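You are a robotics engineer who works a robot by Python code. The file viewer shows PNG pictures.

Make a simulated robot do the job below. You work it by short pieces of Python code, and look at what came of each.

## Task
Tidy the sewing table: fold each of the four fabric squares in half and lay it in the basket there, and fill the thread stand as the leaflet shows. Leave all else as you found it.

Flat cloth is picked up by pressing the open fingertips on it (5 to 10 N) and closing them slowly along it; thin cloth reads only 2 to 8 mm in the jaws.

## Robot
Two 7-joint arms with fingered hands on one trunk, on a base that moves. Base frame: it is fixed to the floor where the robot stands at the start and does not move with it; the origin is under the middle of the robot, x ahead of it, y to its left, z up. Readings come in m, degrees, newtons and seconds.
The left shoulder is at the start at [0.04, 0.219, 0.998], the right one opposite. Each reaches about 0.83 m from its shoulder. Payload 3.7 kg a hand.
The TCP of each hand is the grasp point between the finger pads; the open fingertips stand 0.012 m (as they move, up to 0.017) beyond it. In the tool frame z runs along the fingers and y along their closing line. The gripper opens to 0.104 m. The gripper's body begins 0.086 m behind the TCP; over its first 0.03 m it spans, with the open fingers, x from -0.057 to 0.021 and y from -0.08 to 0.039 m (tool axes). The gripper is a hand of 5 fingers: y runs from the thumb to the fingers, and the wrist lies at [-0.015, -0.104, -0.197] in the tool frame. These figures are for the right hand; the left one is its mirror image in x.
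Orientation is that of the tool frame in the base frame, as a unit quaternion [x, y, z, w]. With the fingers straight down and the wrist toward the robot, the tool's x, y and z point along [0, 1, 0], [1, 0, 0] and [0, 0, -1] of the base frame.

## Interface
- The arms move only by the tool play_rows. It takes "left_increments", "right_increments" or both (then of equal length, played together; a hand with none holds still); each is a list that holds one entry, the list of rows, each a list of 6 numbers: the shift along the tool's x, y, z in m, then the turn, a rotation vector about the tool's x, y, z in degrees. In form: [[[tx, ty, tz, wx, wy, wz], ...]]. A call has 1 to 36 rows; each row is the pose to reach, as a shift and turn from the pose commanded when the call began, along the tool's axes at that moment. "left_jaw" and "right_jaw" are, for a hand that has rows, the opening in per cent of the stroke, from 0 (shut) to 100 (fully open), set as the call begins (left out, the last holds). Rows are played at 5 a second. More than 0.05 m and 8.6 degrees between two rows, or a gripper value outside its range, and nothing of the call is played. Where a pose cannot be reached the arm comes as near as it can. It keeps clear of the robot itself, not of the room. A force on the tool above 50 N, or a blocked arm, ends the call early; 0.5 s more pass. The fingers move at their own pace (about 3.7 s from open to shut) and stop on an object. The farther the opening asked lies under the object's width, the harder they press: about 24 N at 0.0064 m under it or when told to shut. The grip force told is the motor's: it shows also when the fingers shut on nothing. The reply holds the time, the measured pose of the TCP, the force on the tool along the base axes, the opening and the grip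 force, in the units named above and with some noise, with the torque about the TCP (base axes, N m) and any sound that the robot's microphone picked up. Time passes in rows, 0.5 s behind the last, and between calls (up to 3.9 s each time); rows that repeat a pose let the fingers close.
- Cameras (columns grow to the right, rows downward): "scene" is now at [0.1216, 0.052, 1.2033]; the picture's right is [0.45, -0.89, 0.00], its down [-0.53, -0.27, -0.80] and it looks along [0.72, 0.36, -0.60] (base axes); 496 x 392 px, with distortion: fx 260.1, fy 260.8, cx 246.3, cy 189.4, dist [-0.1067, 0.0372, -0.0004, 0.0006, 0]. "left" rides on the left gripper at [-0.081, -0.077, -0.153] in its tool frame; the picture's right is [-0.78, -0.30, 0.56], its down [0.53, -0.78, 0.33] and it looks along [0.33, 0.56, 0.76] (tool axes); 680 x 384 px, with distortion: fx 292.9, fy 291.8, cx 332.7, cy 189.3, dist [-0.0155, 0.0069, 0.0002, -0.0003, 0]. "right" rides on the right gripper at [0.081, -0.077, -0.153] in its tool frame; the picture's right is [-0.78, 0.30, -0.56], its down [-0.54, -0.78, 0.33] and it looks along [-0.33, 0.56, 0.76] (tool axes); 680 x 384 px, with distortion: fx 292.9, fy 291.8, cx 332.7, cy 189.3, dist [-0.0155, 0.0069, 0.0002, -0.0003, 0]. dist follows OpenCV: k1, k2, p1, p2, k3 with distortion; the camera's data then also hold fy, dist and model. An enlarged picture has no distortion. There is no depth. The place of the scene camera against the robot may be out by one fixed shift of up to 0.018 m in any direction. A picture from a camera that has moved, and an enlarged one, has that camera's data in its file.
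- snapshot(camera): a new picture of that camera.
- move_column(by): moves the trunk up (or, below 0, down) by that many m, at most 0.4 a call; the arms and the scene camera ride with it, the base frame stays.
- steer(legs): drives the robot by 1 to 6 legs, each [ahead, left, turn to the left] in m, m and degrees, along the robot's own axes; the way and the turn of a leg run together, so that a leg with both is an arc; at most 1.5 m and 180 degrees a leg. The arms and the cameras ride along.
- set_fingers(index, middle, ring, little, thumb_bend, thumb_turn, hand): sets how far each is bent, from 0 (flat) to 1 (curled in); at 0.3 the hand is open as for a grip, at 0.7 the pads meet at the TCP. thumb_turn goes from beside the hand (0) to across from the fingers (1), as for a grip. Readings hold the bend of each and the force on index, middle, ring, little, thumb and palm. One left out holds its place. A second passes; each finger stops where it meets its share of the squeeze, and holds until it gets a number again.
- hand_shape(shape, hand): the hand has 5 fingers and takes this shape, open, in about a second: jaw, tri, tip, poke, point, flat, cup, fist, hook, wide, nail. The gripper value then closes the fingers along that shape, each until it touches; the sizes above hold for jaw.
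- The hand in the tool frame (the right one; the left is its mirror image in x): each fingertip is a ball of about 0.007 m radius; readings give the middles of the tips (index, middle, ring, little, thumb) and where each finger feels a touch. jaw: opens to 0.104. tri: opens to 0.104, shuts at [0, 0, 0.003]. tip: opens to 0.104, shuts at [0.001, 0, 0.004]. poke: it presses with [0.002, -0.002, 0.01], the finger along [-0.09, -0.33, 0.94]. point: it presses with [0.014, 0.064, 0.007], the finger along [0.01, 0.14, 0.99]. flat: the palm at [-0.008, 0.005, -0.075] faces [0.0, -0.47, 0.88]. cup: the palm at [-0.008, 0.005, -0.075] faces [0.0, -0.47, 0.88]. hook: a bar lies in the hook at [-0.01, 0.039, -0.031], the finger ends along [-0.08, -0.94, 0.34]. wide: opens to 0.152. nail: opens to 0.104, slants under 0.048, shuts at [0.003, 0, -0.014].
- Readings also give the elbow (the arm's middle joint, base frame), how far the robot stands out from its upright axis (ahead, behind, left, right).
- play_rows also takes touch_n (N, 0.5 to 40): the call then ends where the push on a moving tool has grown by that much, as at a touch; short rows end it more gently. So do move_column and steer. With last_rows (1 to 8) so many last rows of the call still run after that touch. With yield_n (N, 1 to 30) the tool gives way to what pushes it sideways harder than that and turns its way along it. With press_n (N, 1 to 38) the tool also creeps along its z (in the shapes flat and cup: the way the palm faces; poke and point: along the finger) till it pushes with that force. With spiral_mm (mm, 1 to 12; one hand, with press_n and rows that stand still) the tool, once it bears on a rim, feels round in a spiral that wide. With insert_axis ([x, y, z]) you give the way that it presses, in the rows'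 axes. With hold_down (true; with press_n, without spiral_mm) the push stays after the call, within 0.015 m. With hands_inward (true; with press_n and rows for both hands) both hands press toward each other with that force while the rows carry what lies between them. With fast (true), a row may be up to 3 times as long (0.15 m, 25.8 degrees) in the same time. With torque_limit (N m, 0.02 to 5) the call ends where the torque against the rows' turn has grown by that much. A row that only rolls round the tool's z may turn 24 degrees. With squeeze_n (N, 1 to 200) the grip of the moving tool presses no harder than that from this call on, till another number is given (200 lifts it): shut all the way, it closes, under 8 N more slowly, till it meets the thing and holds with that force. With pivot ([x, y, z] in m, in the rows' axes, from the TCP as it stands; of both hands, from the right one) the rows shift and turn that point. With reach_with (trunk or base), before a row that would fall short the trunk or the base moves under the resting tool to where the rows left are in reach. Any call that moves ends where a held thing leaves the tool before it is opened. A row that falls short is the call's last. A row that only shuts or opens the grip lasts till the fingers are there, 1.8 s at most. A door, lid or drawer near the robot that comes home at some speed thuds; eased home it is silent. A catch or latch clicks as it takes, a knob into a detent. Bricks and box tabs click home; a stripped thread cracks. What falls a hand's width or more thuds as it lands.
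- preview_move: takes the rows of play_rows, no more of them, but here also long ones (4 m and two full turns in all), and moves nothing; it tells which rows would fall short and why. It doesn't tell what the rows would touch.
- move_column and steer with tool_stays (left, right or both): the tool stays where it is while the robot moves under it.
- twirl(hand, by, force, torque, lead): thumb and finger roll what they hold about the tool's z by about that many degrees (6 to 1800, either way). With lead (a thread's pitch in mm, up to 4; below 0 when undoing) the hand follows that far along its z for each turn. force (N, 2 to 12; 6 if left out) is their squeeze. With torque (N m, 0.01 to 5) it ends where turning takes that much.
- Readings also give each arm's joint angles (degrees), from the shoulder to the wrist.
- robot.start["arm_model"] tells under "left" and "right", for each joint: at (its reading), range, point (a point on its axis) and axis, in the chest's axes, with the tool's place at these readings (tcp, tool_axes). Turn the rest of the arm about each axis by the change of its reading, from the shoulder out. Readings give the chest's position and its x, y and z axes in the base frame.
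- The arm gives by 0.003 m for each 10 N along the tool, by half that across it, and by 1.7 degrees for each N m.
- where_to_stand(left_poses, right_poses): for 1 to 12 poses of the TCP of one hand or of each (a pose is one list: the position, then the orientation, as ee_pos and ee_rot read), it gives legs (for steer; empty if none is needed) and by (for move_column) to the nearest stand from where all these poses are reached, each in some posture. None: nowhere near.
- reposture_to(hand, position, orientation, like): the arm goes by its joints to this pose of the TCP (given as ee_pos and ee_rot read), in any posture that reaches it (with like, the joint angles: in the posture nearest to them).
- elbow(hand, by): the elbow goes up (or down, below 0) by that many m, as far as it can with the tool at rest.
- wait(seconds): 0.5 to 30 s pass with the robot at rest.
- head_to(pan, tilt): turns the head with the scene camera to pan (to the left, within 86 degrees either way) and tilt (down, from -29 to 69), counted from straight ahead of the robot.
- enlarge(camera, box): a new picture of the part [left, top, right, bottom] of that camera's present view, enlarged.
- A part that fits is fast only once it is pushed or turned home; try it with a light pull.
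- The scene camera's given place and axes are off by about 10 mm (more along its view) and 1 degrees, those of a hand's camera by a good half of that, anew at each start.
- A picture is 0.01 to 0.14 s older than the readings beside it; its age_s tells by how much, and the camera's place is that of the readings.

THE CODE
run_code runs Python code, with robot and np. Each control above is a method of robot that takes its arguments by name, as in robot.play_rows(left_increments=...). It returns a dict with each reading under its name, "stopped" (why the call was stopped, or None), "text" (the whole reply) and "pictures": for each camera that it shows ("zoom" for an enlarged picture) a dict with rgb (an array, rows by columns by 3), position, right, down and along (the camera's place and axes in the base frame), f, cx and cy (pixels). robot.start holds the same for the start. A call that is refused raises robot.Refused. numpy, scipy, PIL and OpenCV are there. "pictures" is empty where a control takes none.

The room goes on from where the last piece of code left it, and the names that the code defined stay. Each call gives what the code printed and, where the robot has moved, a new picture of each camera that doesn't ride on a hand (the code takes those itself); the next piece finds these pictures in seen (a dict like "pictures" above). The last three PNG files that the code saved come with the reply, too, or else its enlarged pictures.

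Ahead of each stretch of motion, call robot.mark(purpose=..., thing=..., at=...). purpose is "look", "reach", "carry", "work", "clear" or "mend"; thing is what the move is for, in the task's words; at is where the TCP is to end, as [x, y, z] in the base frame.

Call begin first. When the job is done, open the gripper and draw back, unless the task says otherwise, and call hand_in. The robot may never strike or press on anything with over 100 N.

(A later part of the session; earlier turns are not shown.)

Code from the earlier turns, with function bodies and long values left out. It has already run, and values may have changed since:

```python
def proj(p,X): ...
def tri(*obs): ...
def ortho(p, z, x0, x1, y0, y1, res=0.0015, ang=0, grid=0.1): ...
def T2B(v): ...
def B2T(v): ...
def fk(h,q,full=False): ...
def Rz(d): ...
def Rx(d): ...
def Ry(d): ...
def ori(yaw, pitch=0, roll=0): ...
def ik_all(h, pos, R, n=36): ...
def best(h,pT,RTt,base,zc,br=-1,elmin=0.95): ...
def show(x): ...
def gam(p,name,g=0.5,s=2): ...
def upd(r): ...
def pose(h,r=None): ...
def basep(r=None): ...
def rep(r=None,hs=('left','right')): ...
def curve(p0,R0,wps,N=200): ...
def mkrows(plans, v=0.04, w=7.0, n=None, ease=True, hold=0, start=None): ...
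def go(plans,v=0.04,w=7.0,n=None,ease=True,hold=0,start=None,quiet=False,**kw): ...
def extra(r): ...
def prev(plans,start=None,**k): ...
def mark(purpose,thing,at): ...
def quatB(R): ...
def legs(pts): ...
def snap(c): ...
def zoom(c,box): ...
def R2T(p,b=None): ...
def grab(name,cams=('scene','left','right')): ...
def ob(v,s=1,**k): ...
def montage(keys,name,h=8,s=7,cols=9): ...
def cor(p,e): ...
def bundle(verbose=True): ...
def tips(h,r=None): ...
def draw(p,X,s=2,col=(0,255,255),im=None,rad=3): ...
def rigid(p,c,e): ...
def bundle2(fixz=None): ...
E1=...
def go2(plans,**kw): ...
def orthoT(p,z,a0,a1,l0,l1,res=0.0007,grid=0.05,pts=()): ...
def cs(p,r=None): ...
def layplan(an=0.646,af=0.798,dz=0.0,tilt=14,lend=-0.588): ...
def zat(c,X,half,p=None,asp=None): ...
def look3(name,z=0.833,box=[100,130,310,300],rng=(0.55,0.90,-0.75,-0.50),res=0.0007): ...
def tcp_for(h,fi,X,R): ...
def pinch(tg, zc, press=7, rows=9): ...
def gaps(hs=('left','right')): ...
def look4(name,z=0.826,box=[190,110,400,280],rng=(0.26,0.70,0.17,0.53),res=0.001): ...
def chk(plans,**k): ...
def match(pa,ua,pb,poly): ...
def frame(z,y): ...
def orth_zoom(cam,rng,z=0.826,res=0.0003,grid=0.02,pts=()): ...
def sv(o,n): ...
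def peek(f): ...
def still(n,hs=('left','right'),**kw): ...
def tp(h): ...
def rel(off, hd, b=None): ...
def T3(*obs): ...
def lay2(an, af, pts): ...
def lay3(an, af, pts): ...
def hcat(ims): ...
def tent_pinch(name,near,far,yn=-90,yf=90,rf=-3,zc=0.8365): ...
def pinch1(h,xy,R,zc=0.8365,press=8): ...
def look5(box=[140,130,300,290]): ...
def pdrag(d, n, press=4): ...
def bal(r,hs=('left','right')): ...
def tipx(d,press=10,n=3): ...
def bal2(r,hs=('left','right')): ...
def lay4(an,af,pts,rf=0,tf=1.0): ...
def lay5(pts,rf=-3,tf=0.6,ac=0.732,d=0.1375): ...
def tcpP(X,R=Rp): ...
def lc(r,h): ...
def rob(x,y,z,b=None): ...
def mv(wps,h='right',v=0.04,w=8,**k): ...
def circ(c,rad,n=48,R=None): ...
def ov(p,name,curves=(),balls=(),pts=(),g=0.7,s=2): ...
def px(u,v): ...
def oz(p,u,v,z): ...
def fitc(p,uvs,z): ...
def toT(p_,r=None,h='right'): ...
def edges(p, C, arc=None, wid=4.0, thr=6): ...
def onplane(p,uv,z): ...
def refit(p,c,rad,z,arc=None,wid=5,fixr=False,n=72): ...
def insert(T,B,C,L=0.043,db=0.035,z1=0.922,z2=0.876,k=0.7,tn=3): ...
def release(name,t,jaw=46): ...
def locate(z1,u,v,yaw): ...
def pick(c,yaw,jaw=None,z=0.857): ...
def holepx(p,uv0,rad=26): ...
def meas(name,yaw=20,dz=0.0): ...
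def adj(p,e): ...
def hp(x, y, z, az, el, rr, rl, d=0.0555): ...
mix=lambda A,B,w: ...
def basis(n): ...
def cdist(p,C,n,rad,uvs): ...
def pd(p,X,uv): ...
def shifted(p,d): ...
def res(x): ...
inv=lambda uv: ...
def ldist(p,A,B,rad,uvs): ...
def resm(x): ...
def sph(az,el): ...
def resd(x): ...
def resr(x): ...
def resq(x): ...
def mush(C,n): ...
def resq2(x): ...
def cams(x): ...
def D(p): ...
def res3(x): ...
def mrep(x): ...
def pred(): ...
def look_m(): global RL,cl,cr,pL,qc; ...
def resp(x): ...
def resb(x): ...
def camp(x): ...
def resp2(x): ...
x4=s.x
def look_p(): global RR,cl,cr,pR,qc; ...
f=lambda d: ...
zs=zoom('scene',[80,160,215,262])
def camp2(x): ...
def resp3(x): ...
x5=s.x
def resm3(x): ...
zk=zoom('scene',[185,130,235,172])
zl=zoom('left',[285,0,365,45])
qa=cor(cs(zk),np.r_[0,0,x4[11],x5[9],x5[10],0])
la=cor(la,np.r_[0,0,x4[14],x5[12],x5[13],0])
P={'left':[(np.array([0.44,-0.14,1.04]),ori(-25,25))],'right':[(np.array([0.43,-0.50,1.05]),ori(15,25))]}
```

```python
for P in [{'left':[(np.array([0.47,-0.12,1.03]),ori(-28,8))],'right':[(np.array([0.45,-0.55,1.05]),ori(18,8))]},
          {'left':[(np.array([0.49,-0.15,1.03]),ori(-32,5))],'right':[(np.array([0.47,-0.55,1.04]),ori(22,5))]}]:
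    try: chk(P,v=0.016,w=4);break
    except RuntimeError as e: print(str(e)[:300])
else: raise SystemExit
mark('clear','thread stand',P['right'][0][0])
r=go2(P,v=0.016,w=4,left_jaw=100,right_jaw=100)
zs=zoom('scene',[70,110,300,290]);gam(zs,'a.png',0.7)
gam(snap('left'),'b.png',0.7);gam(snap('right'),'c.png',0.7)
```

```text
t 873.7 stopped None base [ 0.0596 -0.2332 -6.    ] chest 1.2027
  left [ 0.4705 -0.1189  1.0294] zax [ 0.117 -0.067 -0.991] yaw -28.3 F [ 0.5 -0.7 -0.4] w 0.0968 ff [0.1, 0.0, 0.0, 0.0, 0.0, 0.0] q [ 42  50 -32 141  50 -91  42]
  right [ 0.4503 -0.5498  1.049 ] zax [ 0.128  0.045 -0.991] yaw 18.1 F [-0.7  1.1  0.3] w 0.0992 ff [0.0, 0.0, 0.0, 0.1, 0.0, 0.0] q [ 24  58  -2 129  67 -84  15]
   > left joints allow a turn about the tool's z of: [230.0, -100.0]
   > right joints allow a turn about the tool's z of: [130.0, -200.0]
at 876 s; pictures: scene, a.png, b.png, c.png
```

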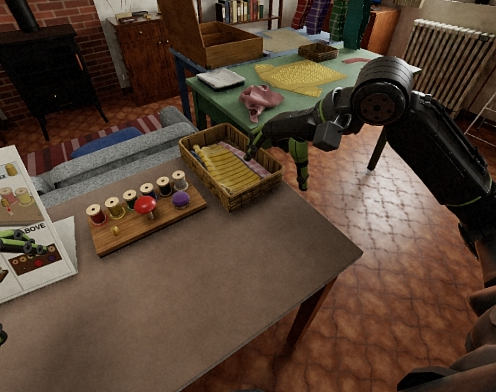

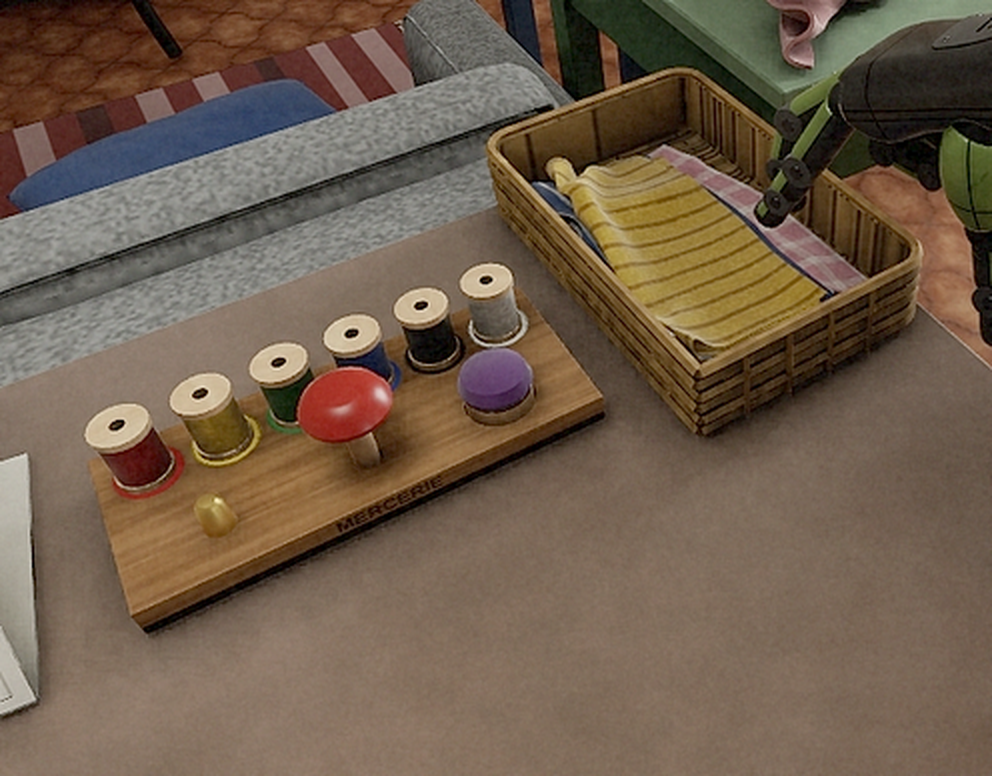

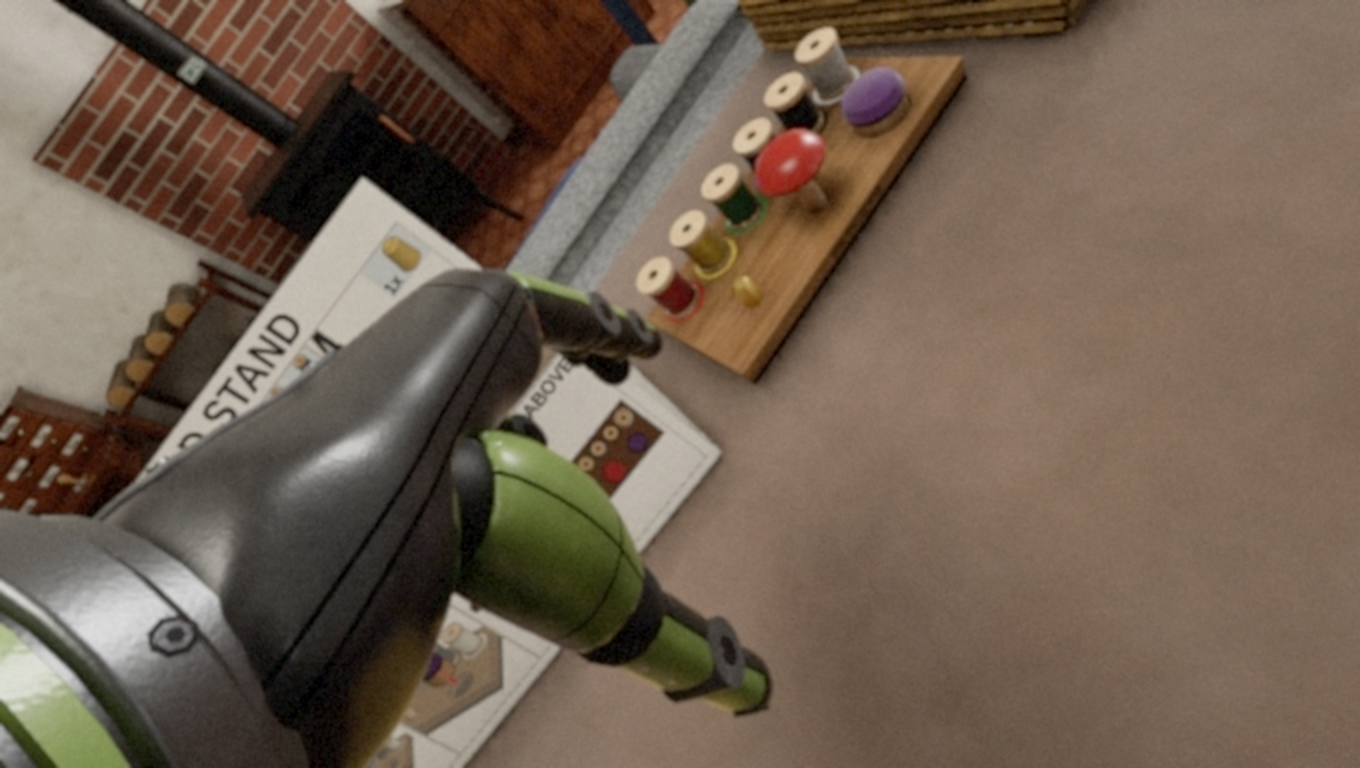

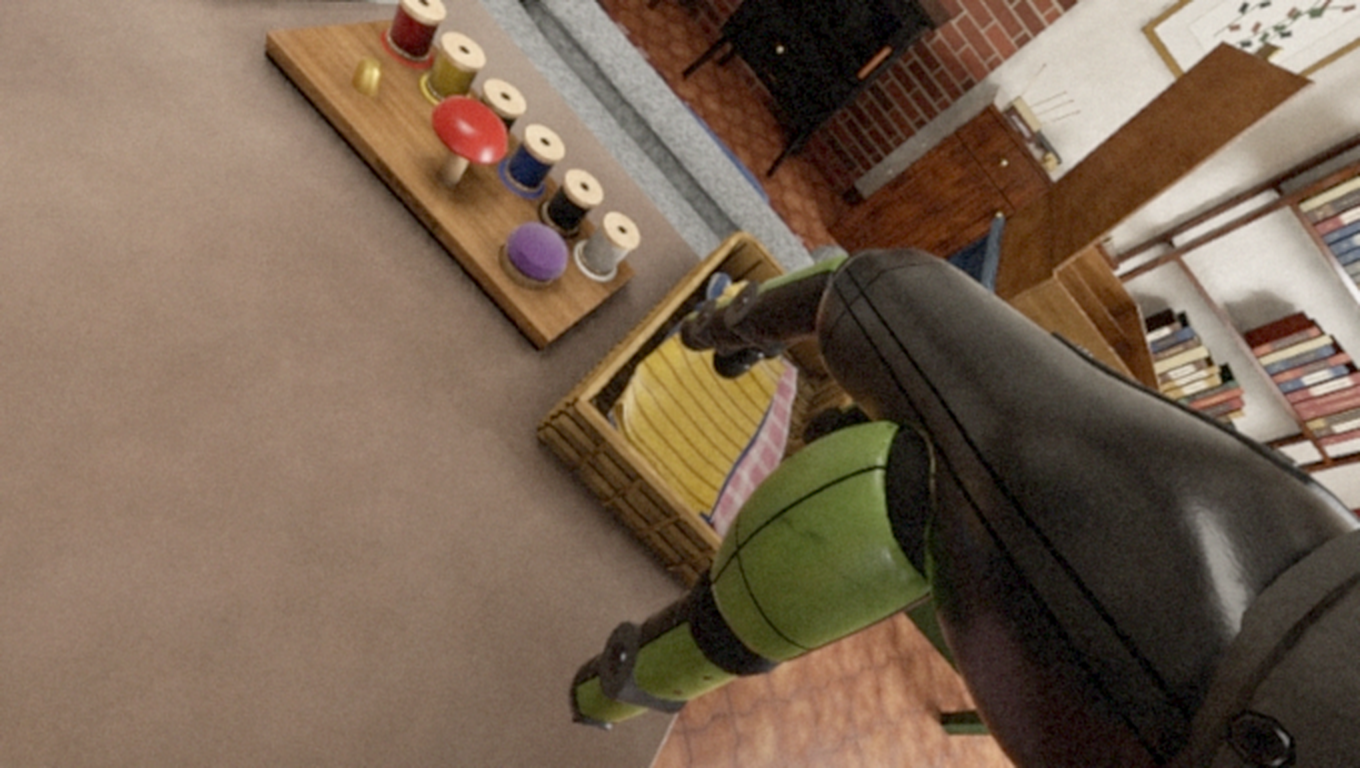

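Request:
hand_in()

```text
Handed in.
```

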